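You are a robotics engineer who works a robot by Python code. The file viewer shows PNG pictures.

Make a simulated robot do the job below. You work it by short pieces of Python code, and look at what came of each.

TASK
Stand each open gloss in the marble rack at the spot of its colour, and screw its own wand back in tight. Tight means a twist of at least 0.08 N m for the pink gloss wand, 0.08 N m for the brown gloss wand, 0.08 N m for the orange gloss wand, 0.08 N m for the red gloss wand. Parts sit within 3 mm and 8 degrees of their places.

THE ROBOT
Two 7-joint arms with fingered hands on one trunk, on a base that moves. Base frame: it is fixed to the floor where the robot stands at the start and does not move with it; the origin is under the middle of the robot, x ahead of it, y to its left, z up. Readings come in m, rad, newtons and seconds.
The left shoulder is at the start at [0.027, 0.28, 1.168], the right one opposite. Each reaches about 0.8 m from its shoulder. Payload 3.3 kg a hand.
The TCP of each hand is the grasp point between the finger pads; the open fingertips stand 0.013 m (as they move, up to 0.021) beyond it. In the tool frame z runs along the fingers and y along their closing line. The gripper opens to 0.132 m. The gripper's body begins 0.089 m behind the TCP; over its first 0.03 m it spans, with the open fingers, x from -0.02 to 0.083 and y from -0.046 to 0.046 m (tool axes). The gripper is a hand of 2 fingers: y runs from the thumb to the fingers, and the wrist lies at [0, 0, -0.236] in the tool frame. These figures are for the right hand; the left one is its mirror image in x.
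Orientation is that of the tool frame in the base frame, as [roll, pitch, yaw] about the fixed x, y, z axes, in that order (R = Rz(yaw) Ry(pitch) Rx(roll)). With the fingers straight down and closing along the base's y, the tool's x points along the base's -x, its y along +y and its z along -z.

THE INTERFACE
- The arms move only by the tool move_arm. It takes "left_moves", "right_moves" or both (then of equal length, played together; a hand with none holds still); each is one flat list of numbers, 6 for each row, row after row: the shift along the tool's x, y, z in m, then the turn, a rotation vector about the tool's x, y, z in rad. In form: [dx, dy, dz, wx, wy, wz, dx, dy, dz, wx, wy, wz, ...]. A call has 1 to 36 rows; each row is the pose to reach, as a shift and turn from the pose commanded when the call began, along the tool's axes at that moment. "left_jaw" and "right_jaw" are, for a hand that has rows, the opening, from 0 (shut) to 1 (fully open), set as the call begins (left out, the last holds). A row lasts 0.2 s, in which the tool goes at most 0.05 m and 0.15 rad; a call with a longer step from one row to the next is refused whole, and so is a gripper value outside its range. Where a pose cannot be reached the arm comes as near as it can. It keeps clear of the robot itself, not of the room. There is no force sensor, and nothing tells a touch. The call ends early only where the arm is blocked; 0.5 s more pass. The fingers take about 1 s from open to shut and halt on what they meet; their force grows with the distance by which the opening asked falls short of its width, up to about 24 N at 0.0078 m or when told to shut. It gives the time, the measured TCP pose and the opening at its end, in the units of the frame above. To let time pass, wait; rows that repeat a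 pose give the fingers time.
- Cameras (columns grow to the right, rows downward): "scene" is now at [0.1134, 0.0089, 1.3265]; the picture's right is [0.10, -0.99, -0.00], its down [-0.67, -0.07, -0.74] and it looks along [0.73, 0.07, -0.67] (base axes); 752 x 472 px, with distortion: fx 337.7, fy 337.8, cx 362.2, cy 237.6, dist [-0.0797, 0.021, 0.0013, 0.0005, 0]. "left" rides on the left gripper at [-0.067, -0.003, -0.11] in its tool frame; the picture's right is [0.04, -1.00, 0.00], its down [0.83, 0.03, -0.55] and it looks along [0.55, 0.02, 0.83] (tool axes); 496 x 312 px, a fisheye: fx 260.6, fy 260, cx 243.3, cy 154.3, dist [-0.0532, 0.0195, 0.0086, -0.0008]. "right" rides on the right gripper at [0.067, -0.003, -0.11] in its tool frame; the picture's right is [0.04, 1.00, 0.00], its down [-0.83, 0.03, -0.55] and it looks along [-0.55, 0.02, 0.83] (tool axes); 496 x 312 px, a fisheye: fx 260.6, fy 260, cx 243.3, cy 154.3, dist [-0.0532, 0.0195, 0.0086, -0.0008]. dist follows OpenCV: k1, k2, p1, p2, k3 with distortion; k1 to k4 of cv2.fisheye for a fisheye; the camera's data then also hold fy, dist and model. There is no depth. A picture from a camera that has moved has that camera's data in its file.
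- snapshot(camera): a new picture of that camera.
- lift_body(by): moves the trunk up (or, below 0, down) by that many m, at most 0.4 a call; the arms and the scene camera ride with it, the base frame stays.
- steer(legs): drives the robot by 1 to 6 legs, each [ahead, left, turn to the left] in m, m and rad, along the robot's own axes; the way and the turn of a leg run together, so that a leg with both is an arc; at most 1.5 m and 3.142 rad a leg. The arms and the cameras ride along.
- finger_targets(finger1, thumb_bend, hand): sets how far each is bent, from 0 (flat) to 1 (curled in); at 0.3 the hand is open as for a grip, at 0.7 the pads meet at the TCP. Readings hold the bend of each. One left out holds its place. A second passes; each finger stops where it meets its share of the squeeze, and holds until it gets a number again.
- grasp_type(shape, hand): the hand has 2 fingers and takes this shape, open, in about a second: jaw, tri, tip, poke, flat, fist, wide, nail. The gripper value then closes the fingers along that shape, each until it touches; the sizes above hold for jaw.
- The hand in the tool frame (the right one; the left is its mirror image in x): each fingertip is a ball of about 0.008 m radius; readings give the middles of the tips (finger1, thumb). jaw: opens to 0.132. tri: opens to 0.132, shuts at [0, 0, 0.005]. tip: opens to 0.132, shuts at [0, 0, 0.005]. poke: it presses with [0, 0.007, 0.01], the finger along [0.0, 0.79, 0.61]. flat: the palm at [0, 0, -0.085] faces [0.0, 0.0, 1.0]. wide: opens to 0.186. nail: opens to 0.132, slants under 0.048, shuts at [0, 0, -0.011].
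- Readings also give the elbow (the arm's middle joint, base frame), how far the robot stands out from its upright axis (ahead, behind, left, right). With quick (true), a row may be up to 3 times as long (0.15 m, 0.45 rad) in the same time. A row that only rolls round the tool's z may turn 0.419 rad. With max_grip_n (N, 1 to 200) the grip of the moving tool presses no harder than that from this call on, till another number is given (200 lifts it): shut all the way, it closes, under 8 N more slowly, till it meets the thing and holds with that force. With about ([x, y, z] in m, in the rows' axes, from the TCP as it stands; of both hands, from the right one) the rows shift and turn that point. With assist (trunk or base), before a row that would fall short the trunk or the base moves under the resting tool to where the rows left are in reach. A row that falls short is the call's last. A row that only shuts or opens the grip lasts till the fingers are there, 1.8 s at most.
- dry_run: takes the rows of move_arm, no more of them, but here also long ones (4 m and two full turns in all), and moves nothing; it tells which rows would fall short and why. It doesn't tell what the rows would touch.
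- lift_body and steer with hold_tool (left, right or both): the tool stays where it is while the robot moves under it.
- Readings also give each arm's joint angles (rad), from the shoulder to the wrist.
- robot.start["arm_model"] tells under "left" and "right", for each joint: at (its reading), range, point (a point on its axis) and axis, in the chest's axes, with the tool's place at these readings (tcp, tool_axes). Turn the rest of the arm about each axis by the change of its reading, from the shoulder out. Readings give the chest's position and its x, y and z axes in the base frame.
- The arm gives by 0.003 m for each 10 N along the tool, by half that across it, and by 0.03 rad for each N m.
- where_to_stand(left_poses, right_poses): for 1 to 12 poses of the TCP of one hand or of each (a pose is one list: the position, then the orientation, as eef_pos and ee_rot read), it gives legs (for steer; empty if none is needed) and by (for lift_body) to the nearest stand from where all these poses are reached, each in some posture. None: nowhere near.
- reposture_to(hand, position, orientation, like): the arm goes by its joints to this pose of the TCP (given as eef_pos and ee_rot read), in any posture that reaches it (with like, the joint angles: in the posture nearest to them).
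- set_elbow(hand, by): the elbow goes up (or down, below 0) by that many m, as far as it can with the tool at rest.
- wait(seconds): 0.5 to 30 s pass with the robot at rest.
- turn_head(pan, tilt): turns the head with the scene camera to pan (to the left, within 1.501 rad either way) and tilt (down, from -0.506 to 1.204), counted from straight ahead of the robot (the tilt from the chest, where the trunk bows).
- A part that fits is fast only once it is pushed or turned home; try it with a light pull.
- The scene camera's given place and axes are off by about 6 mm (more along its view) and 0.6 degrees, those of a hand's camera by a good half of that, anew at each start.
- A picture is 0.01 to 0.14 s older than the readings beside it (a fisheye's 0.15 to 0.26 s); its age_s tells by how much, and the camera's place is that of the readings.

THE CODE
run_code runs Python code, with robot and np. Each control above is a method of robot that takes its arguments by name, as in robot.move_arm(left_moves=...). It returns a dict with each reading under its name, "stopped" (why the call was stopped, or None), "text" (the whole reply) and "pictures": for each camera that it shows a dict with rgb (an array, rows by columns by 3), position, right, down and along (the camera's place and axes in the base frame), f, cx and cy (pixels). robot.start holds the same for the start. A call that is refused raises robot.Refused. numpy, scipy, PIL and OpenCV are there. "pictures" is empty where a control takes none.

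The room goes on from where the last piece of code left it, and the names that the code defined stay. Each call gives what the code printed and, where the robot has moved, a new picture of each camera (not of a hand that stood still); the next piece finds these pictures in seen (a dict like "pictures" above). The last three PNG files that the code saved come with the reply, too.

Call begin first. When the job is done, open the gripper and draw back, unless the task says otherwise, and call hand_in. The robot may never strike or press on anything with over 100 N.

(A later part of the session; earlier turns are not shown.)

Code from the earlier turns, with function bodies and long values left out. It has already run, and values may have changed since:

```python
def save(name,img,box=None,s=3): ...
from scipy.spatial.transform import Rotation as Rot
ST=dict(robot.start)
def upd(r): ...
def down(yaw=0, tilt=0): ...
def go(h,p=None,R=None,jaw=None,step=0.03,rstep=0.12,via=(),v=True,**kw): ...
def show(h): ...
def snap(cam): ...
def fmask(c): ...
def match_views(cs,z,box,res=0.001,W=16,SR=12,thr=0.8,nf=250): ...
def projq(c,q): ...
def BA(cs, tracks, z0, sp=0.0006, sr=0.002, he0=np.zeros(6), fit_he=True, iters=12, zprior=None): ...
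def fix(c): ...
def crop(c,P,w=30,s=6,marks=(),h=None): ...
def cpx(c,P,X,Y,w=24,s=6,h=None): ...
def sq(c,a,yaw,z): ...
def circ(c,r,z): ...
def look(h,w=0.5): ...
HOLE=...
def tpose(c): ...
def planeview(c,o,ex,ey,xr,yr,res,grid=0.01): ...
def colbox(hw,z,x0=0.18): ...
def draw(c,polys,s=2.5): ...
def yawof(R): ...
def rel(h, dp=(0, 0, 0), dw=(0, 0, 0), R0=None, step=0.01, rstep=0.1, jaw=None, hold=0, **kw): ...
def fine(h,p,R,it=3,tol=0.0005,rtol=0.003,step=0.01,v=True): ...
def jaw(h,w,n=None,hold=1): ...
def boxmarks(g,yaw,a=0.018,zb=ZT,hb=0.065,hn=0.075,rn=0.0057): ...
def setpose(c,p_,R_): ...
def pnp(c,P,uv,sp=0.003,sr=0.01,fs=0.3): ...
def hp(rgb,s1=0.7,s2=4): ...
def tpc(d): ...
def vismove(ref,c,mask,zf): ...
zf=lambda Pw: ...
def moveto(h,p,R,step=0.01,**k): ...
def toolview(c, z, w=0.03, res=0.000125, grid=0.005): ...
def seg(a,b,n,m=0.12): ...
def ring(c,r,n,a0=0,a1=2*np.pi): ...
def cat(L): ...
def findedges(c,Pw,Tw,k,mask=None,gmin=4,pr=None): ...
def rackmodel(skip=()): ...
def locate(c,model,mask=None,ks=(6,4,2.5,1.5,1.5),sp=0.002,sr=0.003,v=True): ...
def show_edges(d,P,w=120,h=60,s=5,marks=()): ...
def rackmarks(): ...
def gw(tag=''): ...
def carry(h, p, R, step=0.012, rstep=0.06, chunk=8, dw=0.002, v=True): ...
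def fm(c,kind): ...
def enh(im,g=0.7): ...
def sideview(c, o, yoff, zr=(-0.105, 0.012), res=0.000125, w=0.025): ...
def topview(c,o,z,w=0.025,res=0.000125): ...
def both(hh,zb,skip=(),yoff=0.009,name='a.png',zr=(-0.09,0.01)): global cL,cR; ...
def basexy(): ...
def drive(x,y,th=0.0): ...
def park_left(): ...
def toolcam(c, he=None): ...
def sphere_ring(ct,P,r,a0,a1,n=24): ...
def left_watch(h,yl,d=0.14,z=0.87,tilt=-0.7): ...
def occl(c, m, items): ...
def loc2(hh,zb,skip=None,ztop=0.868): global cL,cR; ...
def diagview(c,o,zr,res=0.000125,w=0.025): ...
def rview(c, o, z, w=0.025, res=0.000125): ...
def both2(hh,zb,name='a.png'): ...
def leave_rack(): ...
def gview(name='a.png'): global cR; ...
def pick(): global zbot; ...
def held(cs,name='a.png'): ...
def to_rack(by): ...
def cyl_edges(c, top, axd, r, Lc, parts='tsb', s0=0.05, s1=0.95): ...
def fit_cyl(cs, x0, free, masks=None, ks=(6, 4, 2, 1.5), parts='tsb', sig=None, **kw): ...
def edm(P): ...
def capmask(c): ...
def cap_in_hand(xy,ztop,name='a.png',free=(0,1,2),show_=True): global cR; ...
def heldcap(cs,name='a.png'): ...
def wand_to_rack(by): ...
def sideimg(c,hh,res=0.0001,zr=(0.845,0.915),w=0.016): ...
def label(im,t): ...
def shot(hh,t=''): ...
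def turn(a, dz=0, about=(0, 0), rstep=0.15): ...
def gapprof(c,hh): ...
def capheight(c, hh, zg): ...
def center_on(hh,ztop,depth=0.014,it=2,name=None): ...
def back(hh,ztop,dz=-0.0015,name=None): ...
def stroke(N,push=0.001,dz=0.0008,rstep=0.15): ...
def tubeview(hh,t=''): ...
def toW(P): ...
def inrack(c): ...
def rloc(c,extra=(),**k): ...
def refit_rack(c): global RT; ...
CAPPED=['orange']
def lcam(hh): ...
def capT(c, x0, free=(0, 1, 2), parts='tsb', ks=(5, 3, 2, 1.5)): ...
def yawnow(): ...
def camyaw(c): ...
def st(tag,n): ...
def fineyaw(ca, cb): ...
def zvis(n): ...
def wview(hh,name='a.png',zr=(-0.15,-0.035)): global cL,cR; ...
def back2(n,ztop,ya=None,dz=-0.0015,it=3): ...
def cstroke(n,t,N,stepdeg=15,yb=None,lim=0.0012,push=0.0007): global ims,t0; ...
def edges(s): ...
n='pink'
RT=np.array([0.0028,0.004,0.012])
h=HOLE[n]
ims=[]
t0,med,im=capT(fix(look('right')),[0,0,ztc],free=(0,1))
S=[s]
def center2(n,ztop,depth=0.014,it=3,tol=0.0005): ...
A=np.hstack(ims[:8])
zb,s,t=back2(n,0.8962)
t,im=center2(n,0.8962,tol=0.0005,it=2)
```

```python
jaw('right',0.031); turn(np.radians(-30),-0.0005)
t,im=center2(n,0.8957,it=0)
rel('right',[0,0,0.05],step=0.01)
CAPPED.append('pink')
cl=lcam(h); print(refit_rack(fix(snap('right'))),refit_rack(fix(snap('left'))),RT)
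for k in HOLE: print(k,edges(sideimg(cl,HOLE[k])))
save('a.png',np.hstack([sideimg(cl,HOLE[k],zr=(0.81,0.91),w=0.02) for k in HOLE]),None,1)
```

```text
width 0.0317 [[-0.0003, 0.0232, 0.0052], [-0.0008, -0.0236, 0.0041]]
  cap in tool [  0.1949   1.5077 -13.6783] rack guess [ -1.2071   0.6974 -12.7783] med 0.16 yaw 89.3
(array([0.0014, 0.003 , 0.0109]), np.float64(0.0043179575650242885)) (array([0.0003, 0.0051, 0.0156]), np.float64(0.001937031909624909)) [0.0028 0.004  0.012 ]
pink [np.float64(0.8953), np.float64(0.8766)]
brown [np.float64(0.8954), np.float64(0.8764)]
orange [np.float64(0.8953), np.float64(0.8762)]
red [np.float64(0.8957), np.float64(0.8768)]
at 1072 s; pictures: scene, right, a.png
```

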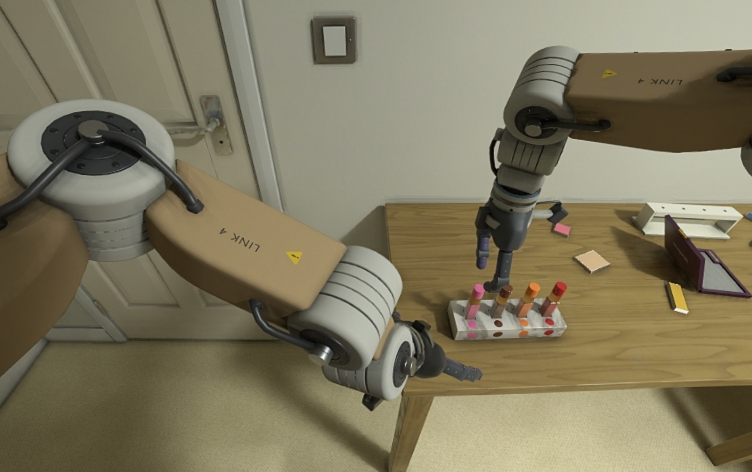

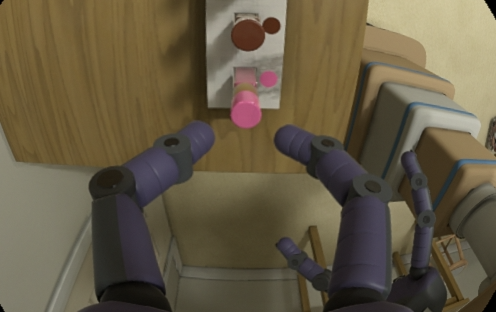

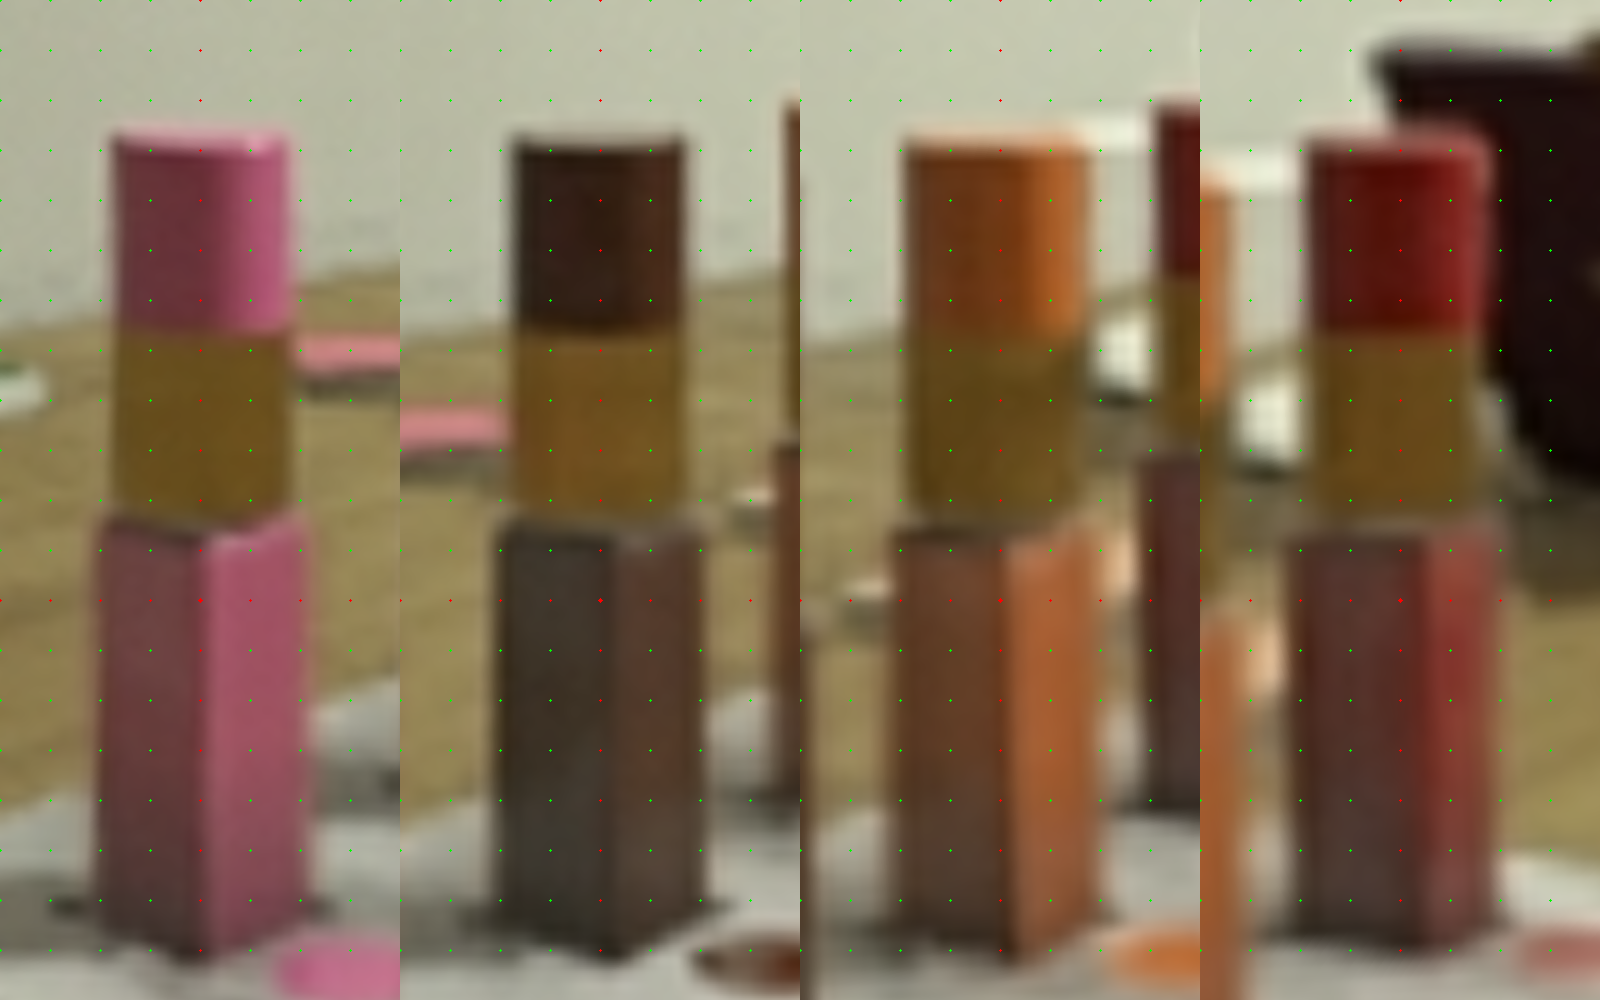

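```python
def snug(n,N=18,bias=0.0004,maxdeg=27,sd=3):
    global t0,ims
    hw=toW(HOLE[n]); R=down(np.radians(105))
    go('right',[hw[0],hw[1],0.932],R,jaw=0.031/0.132,v=False)
    c=fix(look('right')); d=rloc(c); pt,Rt=tpc(d); e=HOLE[n][:2]-pt[:2]; print('above',e*1000,pt[2])
    assert np.hypot(*e)<0.005
    rel('right',[e[0]*0.8,e[1]*0.8,0.8825-pt[2]],step=0.008)
    for i in range(6):
        c=fix(look('right')); d=rloc(c,extra=[(HOLE[n],0.012,0.86,0.9)]); pt,Rt=tpc(d); g0=Rt.T@(np.array([*HOLE[n][:2],0.8957])-pt)
        t,med,im=capT(c,g0+[0.0006,0,-0.0009],free=(0,1)); er=t[:2]-[bias,0.0005]; dz=t[2]+0.014
        print('  cap in tool',t*1000,'guess',g0*1000,'med %.2f'%med)
        if (abs(er[0])<0.0004 and abs(er[1])<0.0007 and abs(dz)<0.0015) or i==5: break
        rel('right',Rt@np.array([er[0]*0.6,er[1]*0.6,dz*0.7]),R0=Rt,step=0.002)
    t0=t.copy(); ims=[]
    jaw('right',0.024); jaw('right',0,N); ta,c=st('grip',n); tot=0; slipped=False
    if abs(ta[0])<0.0012:
        while tot<maxdeg:
            turn(np.radians(sd)); tot+=sd; tb,c=st('%d'%tot,n); t0[:2]=tb[:2]
            if abs(tb[0]-ta[0])>0.0007 or ST['right_gripper_width']<0.011: slipped=True; break
    else: print('off centre, not turned')
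    jaw('right',0.031); print(n,'turned',tot,'slipped',slipped)
    save('a.png',np.hstack(ims[-9:]),None,0.65)
snug('pink')
```

```text
above [-0.8886 -2.1403] 0.9304170262608199
  cap in tool [  0.6351   0.1306 -13.7625] guess [ -0.7967  -0.7508 -12.8625] med 0.27
width 0.0219 [[-0.0004, 0.0198, 0.0063], [0.0002, -0.0196, 0.0041]]
width 0.0143 [[-0.0006, 0.0139, 0.0046], [-0.0003, -0.0153, 0.0038]]
grip cap [0.0371 0.7422] yaw read 1.8334 vis 1.8224 w 0.0143 q7 -0.773
3 cap [-0.0505  0.6714] yaw read 1.7805 vis 1.7697 w 0.0143 q7 -0.728
6 cap [0.1276 0.4521] yaw read 1.7317 vis 1.7204 w 0.0142 q7 -0.675
9 cap [0.1126 0.403 ] yaw read 1.6817 vis 1.6716 w 0.0143 q7 -0.635
12 cap [0.1779 0.5684] yaw read 1.6323 vis 1.6210 w 0.0143 q7 -0.593
15 cap [-1.3397  0.6766] yaw read 1.5733 vis 1.5611 w 0.0142 q7 -0.543
width 0.0312 [[-0.0004, 0.0224, 0.0056], [0.0004, -0.0243, 0.0054]]
pink turned 15 slipped True
at 1085 s; pictures: scene, right, a.png
```

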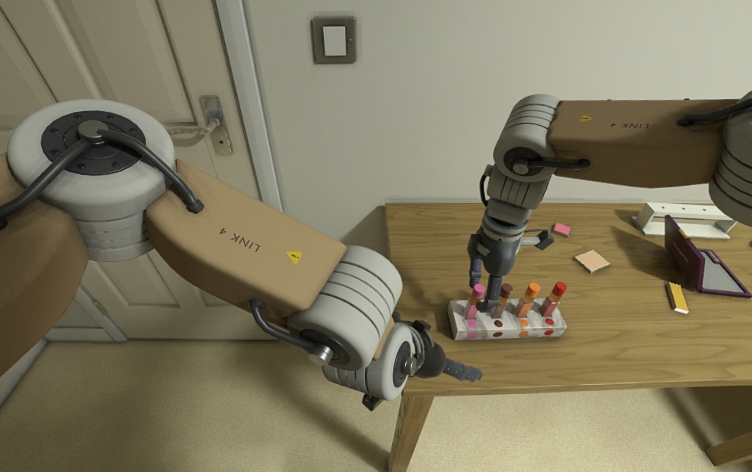

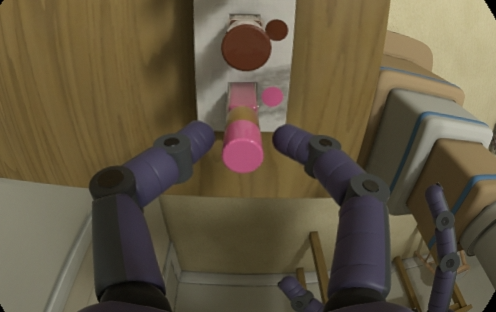

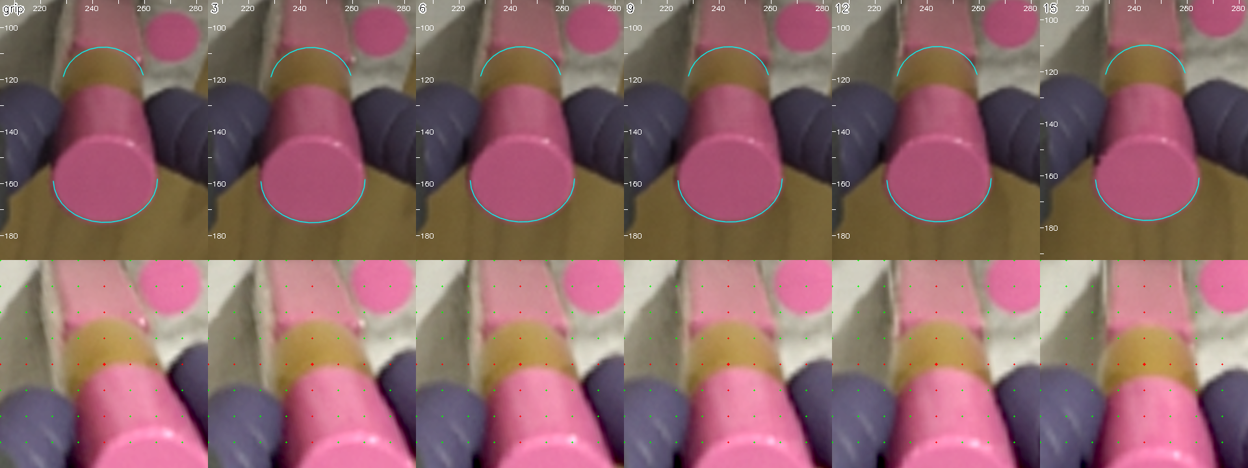

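```python
rel('right',[0,0,0.05],step=0.01); snug('brown')
```

```text
above [-0.1574  0.6857] 0.9316838005186023
  cap in tool [  1.9259   0.8838 -13.9525] guess [  0.5549  -0.005  -13.0525] med 0.26
  cap in tool [  0.9146   1.1593 -14.5976] guess [ -0.4866   0.2832 -13.6976] med 0.22
  cap in tool [  0.3504   0.1222 -13.8673] guess [ -1.1538  -0.6397 -12.9673] med 0.26
width 0.0228 [[0.0001, 0.0207, 0.0062], [0.0002, -0.0205, 0.0054]]
width 0.0145 [[-0.0001, 0.014, 0.005], [0.0004, -0.0145, 0.0046]]
grip cap [-0.1564  0.7003] yaw read 1.8349 vis 1.8243 w 0.0145 q7 -0.86
3 cap [-0.0546  0.7725] yaw read 1.7819 vis 1.7711 w 0.0145 q7 -0.813
6 cap [-0.0586  0.6952] yaw read 1.7322 vis 1.7213 w 0.0145 q7 -0.77
9 cap [-0.1933  0.5323] yaw read 1.6837 vis 1.6721 w 0.0146 q7 -0.731
12 cap [-0.2459  0.6709] yaw read 1.6306 vis 1.6190 w 0.0146 q7 -0.684
15 cap [-0.0811  0.605 ] yaw read 1.5747 vis 1.5618 w 0.0145 q7 -0.627
18 cap [-0.1828  0.5703] yaw read 1.5290 vis 1.5158 w 0.0146 q7 -0.583
21 cap [-0.7543  0.7709] yaw read 1.4684 vis 1.4574 w 0.0146 q7 -0.536
24 cap [-2.2137  0.5766] yaw read 1.4202 vis 1.4086 w 0.0144 q7 -0.494
width 0.0317 [[-0.0001, 0.0234, 0.005], [0.0, -0.0242, 0.0039]]
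brown turned 24 slipped True
at 1103 s; pictures: scene, right, a.png
```

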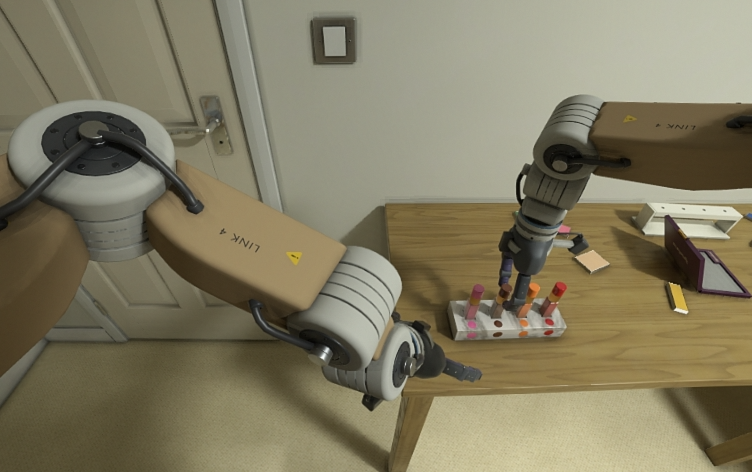

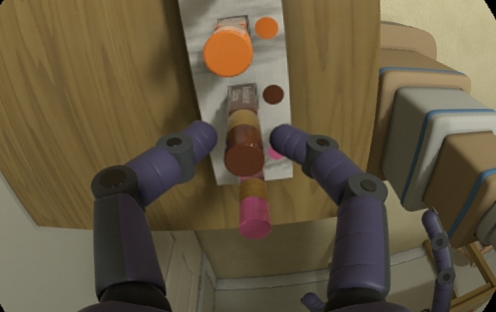

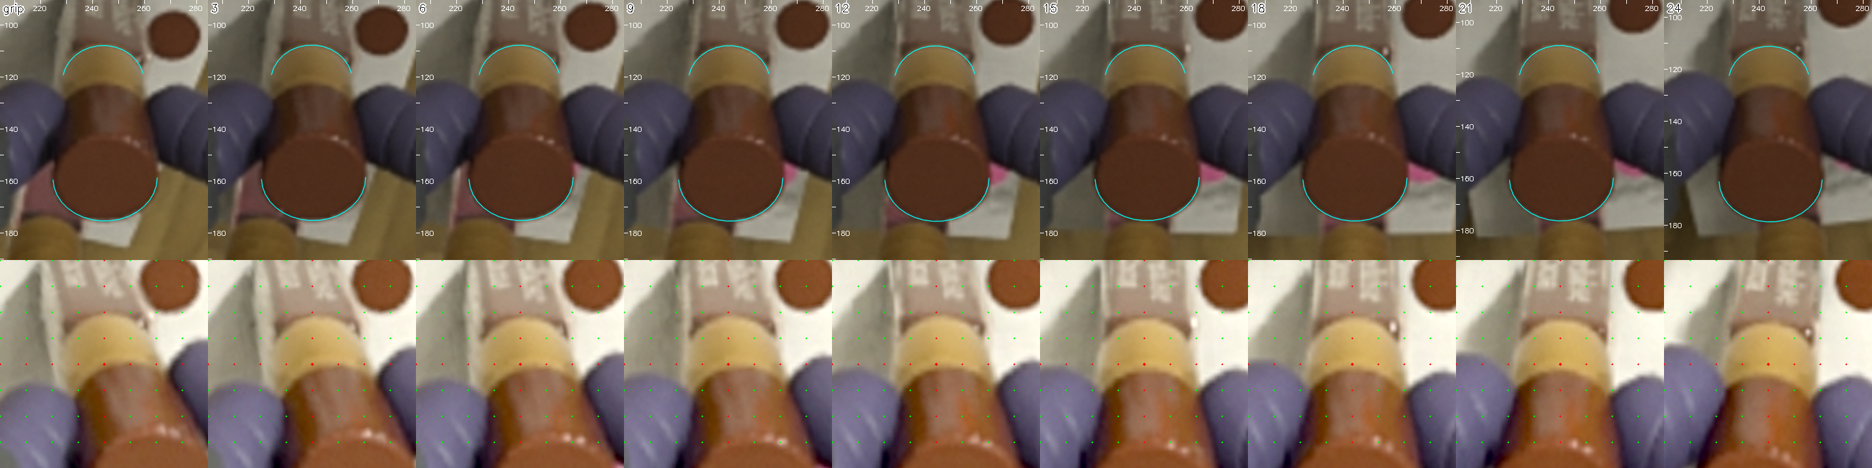

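```python
rel('right',[0,0,0.05],step=0.01); snug('orange')
```

```text
above [ 0.2831 -0.0333] 0.9319504955380012
  cap in tool [ -0.5268   0.3936 -14.9318] guess [ -1.168    0.0601 -14.0318] med 0.32
  cap in tool [  0.5164   0.3094 -14.4677] guess [ -0.1852  -0.0861 -13.5677] med 0.33
width 0.0229 [[-0.0003, 0.015, 0.0043], [-0.0007, -0.0182, 0.0041]]
width 0.015 [[-0.0009, 0.0138, 0.0047], [-0.0007, -0.0142, 0.0039]]
grip cap [-0.0078  0.7399] yaw read 1.8315 vis 1.8212 w 0.015 q7 -0.991
3 cap [0.0578 0.6794] yaw read 1.7810 vis 1.7687 w 0.015 q7 -0.949
6 cap [-0.0014  0.6434] yaw read 1.7284 vis 1.7168 w 0.015 q7 -0.902
9 cap [0.1087 0.6963] yaw read 1.6778 vis 1.6676 w 0.0151 q7 -0.853
12 cap [0.024  0.6946] yaw read 1.6265 vis 1.6141 w 0.0151 q7 -0.812
15 cap [0.0985 0.7003] yaw read 1.5797 vis 1.5674 w 0.0151 q7 -0.768
18 cap [0.1137 0.6666] yaw read 1.5218 vis 1.5106 w 0.0151 q7 -0.719
21 cap [0.0856 0.6954] yaw read 1.4743 vis 1.4625 w 0.0151 q7 -0.675
24 cap [0.0344 0.7221] yaw read 1.4177 vis 1.4061 w 0.0151 q7 -0.62
27 cap [0.1638 0.6908] yaw read 1.3663 vis 1.3559 w 0.0151 q7 -0.574
width 0.0311 [[-0.0001, 0.0232, 0.0054], [0.0006, -0.0229, 0.0042]]
orange turned 27 slipped False
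at 1122 s; pictures: scene, right, a.png
```

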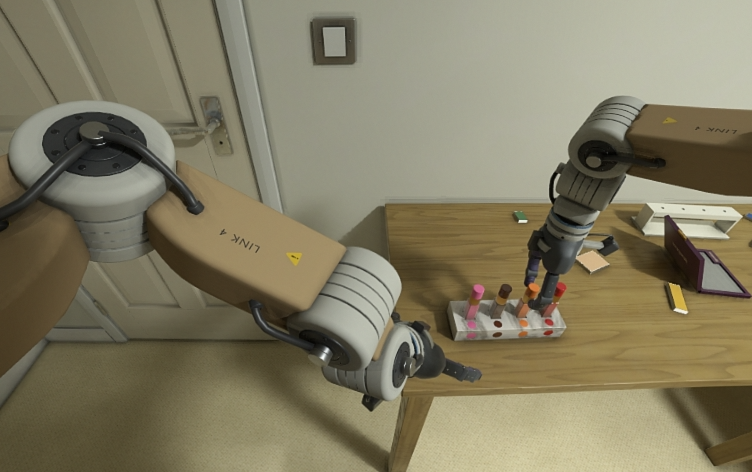

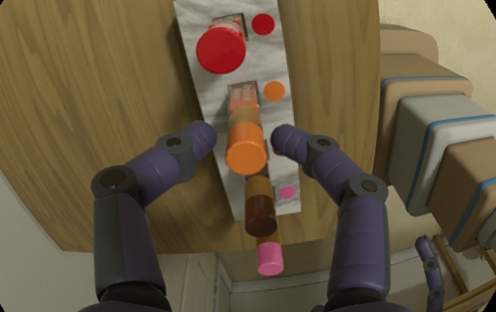

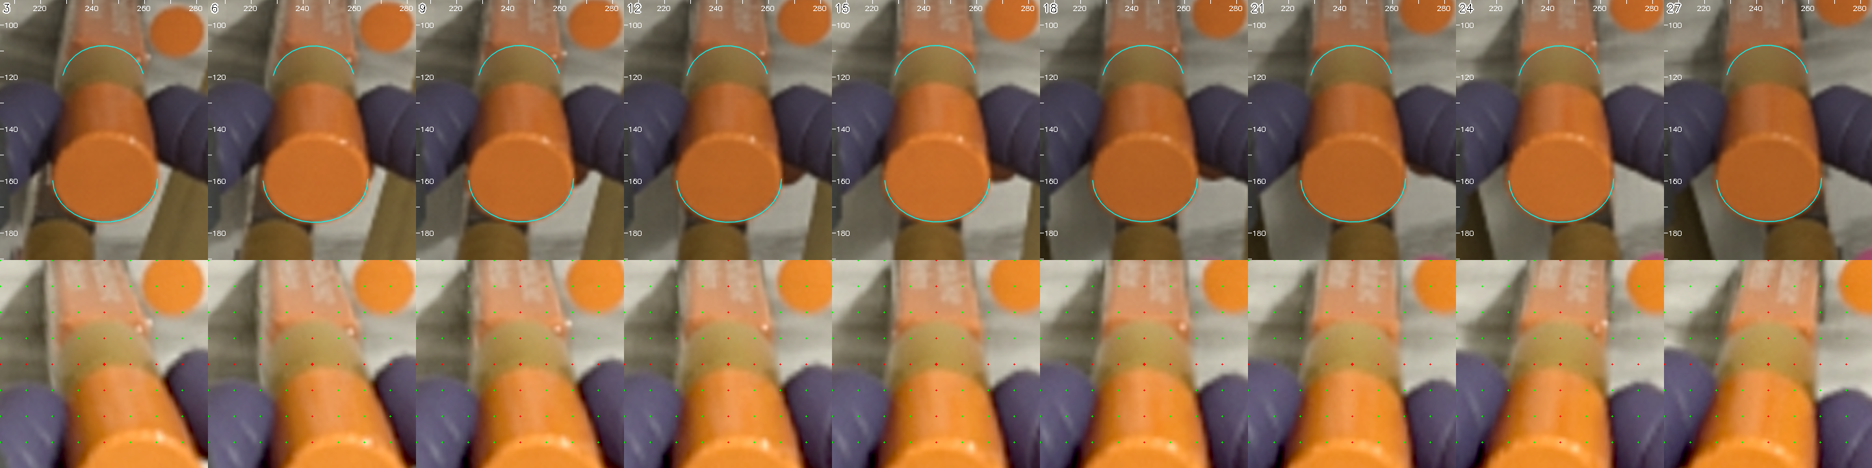

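```python
rel('right',[0,0,0.05],step=0.01); snug('orange',maxdeg=30)
```

```text
above [ 0.6303 -0.6914] 0.9317719355670029
  cap in tool [ -0.1691   0.456  -15.2066] guess [ -0.9264   0.0027 -14.3066] med 0.36
  cap in tool [  0.0853   0.4601 -13.6477] guess [ -0.6658   0.0449 -12.7477] med 0.23
width 0.0231 [[0.0, 0.0166, 0.0039], [-0.0007, -0.0193, 0.0041]]
width 0.0164 [[0.0004, 0.0146, 0.0041], [-0.0007, -0.0136, 0.0042]]
grip cap [-0.9227  1.2075] yaw read 1.8320 vis 1.8206 w 0.0164 q7 -0.967
3 cap [-1.0589  1.0963] yaw read 1.7822 vis 1.7716 w 0.0164 q7 -0.927
6 cap [-1.2687  1.0885] yaw read 1.7332 vis 1.7225 w 0.0164 q7 -0.88
9 cap [-2.022   1.0268] yaw read 1.6775 vis 1.6676 w 0.0163 q7 -0.829
width 0.0314 [[0.0001, 0.0233, 0.0047], [0.0, -0.0235, 0.0039]]
orange turned 9 slipped True
at 1135 s; pictures: scene, right, a.png
```

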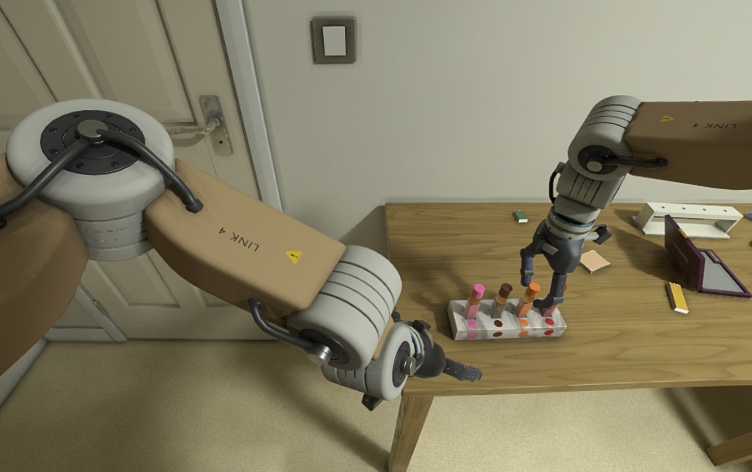

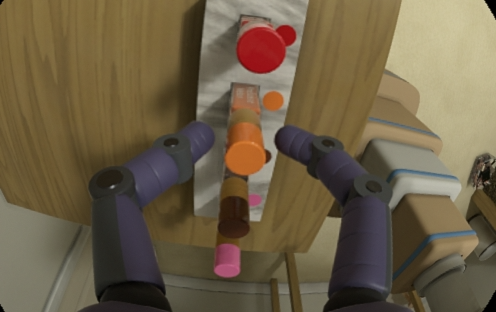

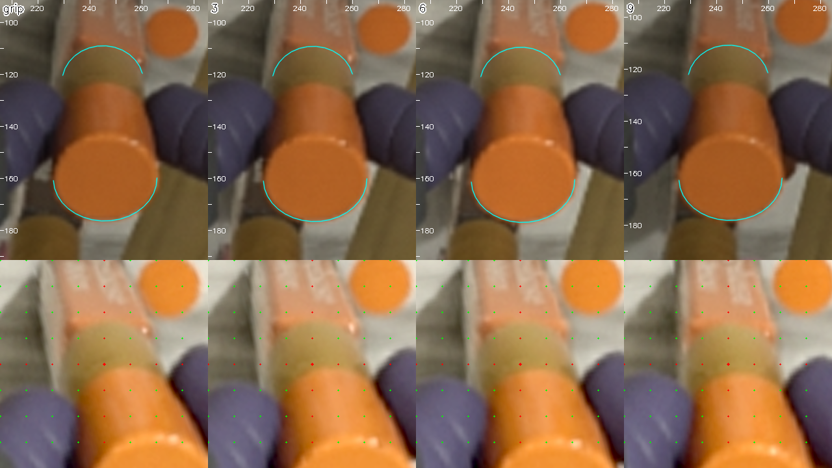

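```python
rel('right',[0,0,0.05],step=0.01); snug('red',maxdeg=30)
```

```text
above [-1.2053 -1.6245] 0.9311311800989638
  cap in tool [  0.0503   0.1634 -13.9461] guess [ -0.8753   0.3457 -13.0461] med 0.18
width 0.0216 [[0.0002, 0.0169, 0.0047], [-0.0001, -0.0188, 0.0036]]
width 0.0142 [[0.0005, 0.0149, 0.0047], [-0.0002, -0.0145, 0.0041]]
grip cap [-0.8471  1.2041] yaw read 1.8356 vis 1.8265 w 0.014 q7 -1.112
3 cap [-0.7858  1.1795] yaw read 1.7823 vis 1.7727 w 0.014 q7 -1.07
6 cap [-0.7415  1.1093] yaw read 1.7325 vis 1.7207 w 0.014 q7 -1.018
9 cap [-0.6122  0.902 ] yaw read 1.6810 vis 1.6694 w 0.0137 q7 -0.976
12 cap [-0.6753  0.7692] yaw read 1.6316 vis 1.6223 w 0.0137 q7 -0.929
15 cap [-0.6327  0.7169] yaw read 1.5812 vis 1.5717 w 0.0137 q7 -0.885
18 cap [-0.6127  0.6928] yaw read 1.5317 vis 1.5203 w 0.0136 q7 -0.84
21 cap [-0.6103  0.7881] yaw read 1.4730 vis 1.4622 w 0.0136 q7 -0.791
24 cap [-0.7082  0.7952] yaw read 1.4247 vis 1.4147 w 0.0136 q7 -0.749
27 cap [-0.9405  0.8789] yaw read 1.3690 vis 1.3587 w 0.0136 q7 -0.696
30 cap [-3.0346  0.5401] yaw read 1.3166 vis 1.3064 w 0.0135 q7 -0.654
width 0.0301 [[0.0, 0.0224, 0.0059], [0.0002, -0.024, 0.0041]]
red turned 30 slipped True
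at 1154 s; pictures: scene, right, a.png
```

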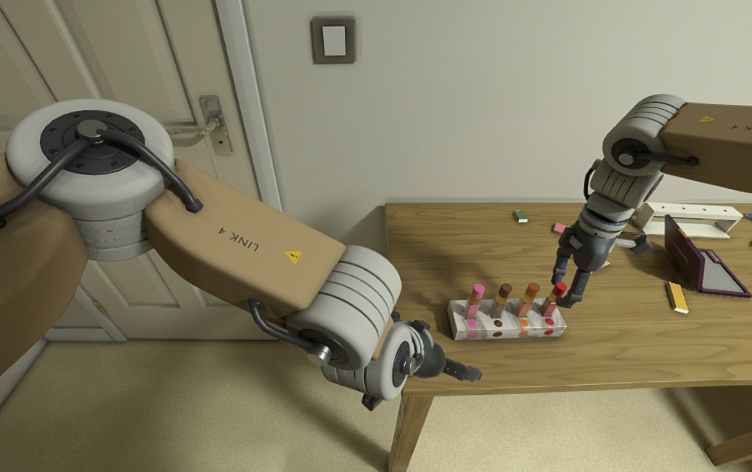

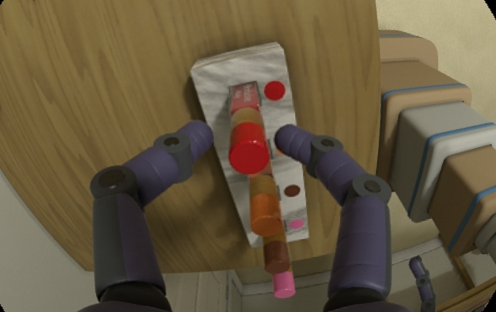

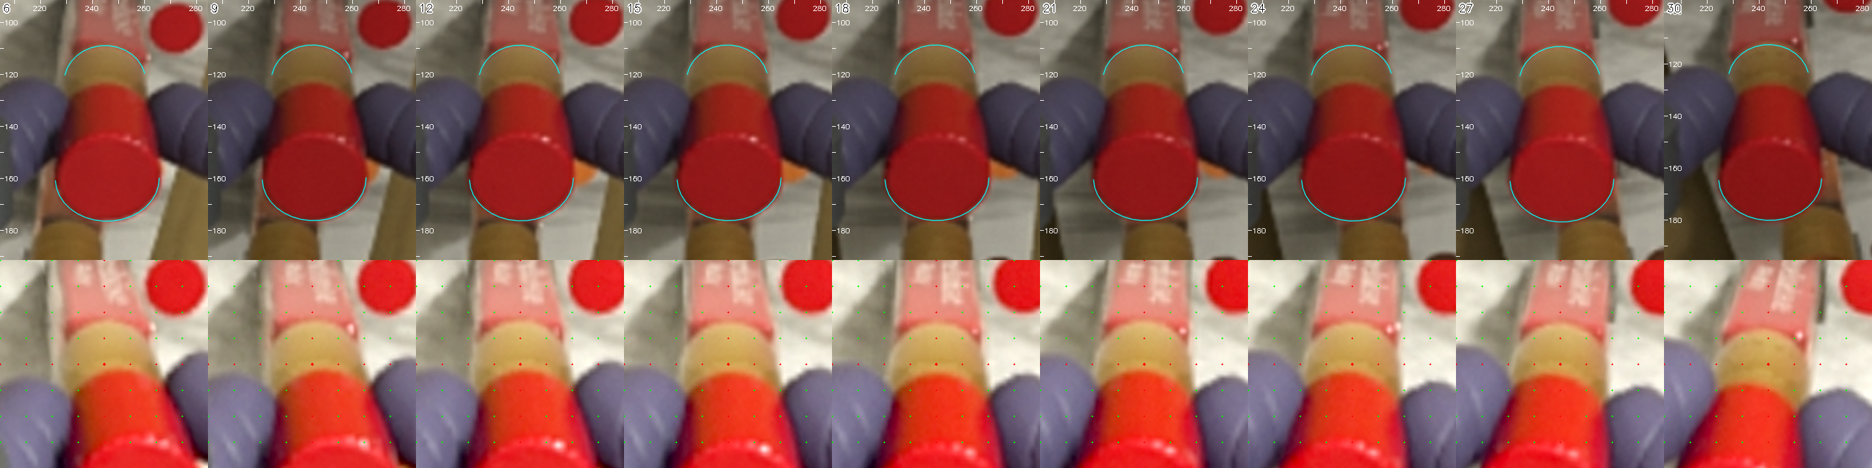

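```python
rel('right',[0,0,0.06],step=0.01)
cl=lcam(HOLE['pink']); print(refit_rack(fix(snap('left'))))
for k in HOLE: print(k,edges(sideimg(cl,HOLE[k])))
save('a.png',np.hstack([sideimg(cl,HOLE[k],zr=(0.81,0.91),w=0.02) for k in HOLE]),None,0.8)
T=[];U=[]
for k in ('red','orange','brown','pink'):
    hw=toW(HOLE[k]); go('right',[hw[0],hw[1]+0.035,0.935],down(np.pi/2),v=False)
    c=fix(look('right')); d=rloc(c); print(k,refit_rack(c))
    T.append(enh(rview(d,HOLE[k],0.8565,w=0.02,res=0.0001)[:400,:400])); U.append(enh(rview(d,HOLE[k],0.8955,w=0.02,res=0.0001)[:400,:400]))
save('b.png',np.vstack([np.hstack(T),np.hstack(U)]),None,1)
```

```text
(array([0.0006, 0.0049, 0.0125]), np.float64(0.0018516715784724358))
pink [np.float64(0.8952), np.float64(0.8765)]
brown [np.float64(0.8953), np.float64(0.8763)]
orange [np.float64(0.8954), np.float64(0.8759)]
red [np.float64(0.8949), np.float64(0.8767)]
red (array([0.0006, 0.003 , 0.0076]), np.float64(0.0009049351642416159))
orange (array([0.0013, 0.0031, 0.012 ]), np.float64(-0.0006245748252642347))
brown (array([0.0008, 0.0047, 0.0107]), np.float64(0.000427521292681865))
pink (array([0.0012, 0.0034, 0.0108]), np.float64(0.0009358827894634381))
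at 1161 s; pictures: scene, right, a.png, b.png
```

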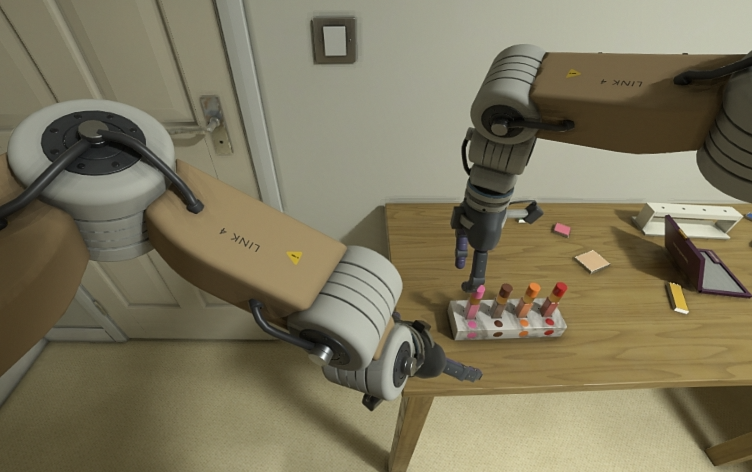

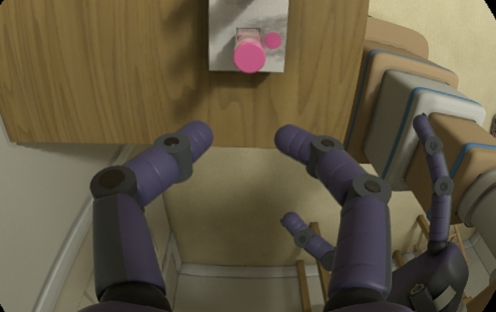

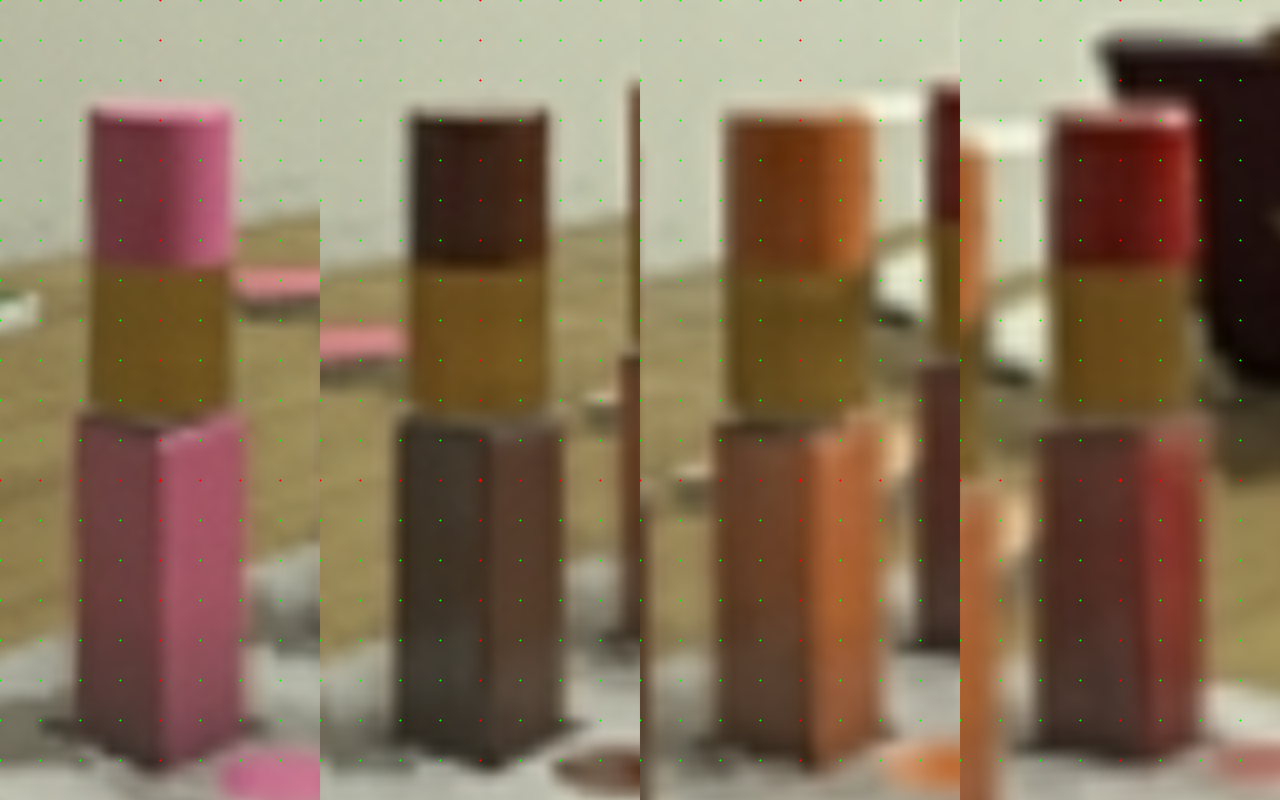

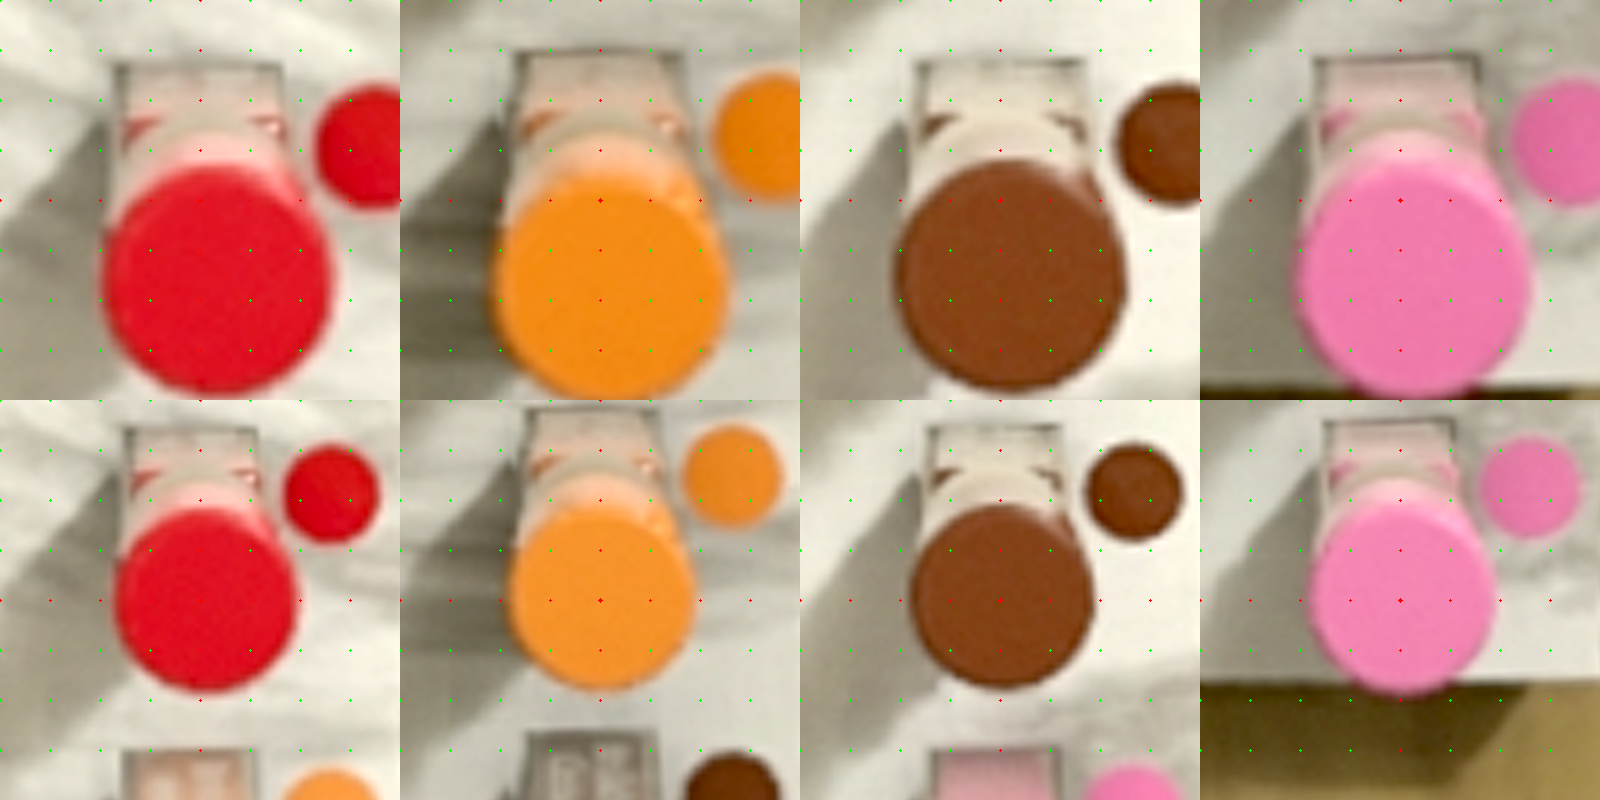

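```python
leave_rack()
b=basexy(); go('right',[b[0]+0.33,b[1]-0.33,1.06],down(np.pi/2),jaw=1.0)
drive(0.05,0.40)
upd(robot.wait(seconds=2)); c=snap('scene'); show('right'); show('left')
save('a.png',c['rgb'],None,2)
```

```text
right p [0.4555 0.3589 1.0582] z [-0.0026 -0.005  -1.    ] yaw 1.572 w 0.1316 q [2.548, 0.757, -2.21, 2.077, -1.335, 0.604, -0.408] t 1169.7
base [0.0503, 0.3964, 0.005] [0.439, 0.31, 0.519, 0.537] w 0.1316
right p [0.3875 0.0773 1.0585] z [-0.0015 -0.004  -1.    ] yaw 1.585 w 0.1316 q [2.55, 0.757, -2.21, 2.077, -1.335, 0.604, -0.408] t 1174.2
left p [0.4085 0.7102 1.0583] z [-0.0015 -0.005  -1.    ] yaw 1.585 w 0.1319 q [2.487, 0.688, -2.194, 1.965, -1.321, 0.606, -0.422] t 1174.2
at 1174 s; pictures: scene, right, left, a.png
```

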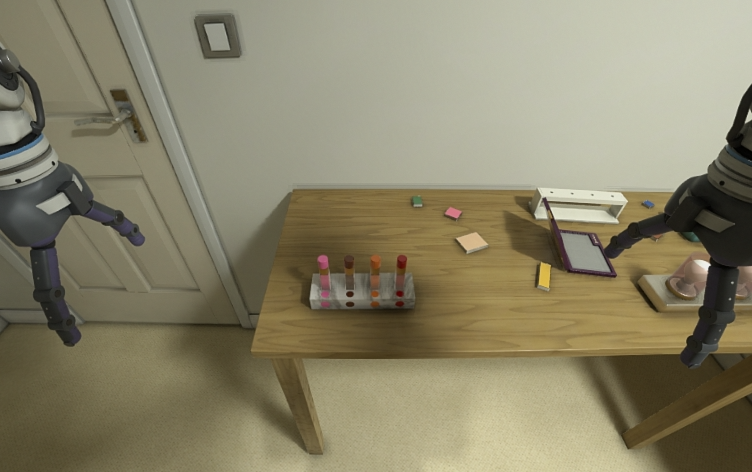

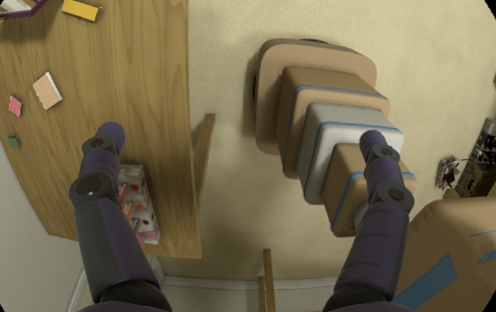

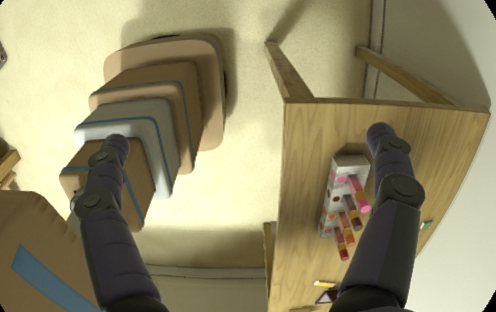

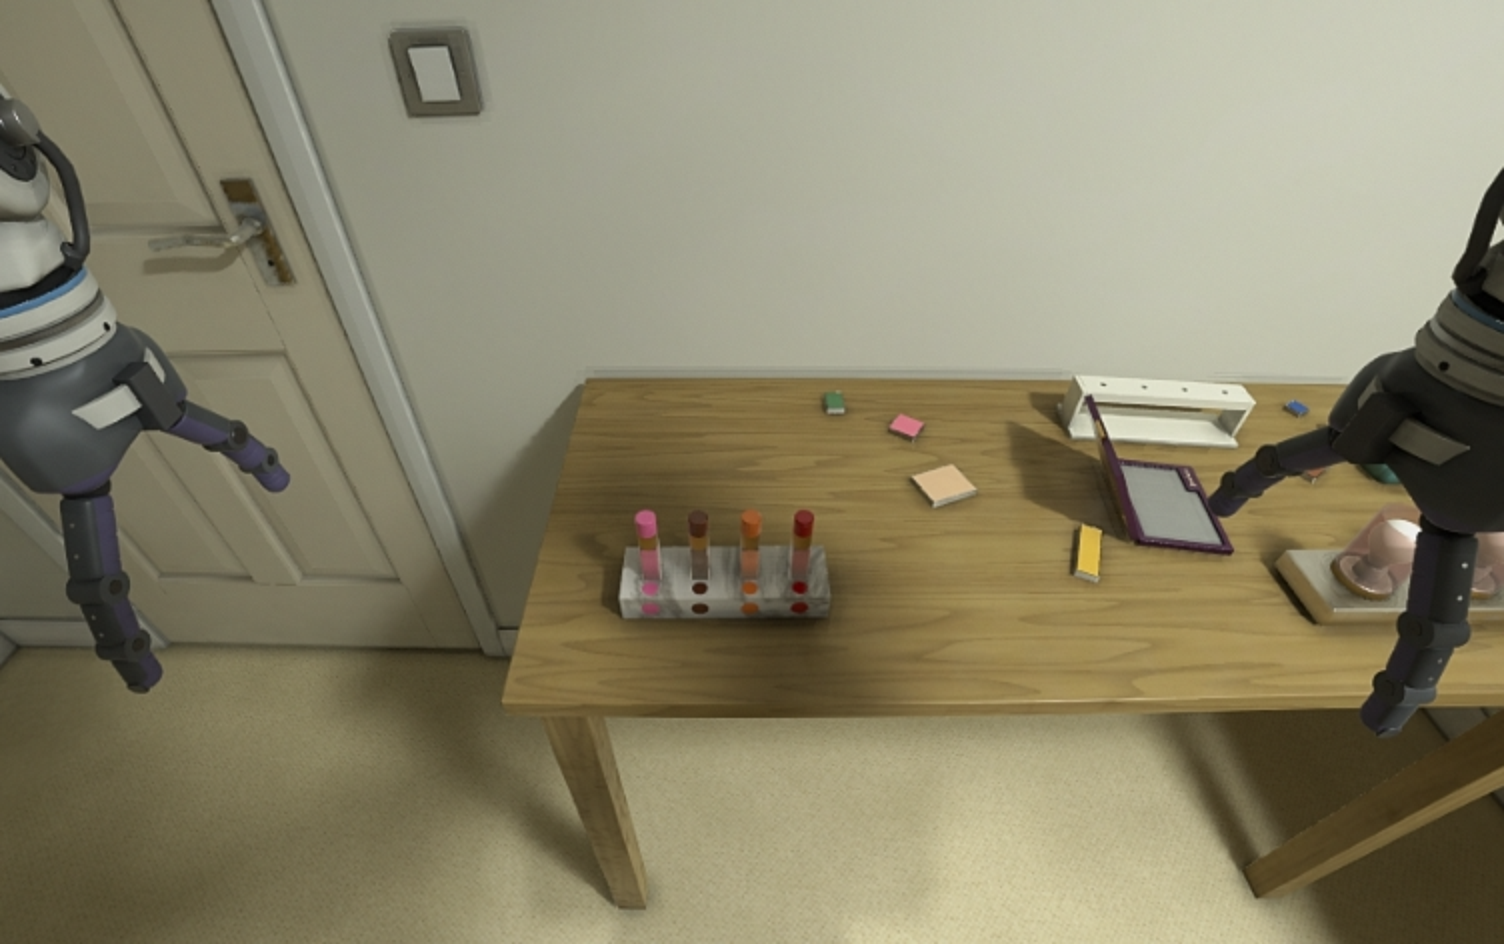

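Request:
hand_in()

```text
Handed in.
```

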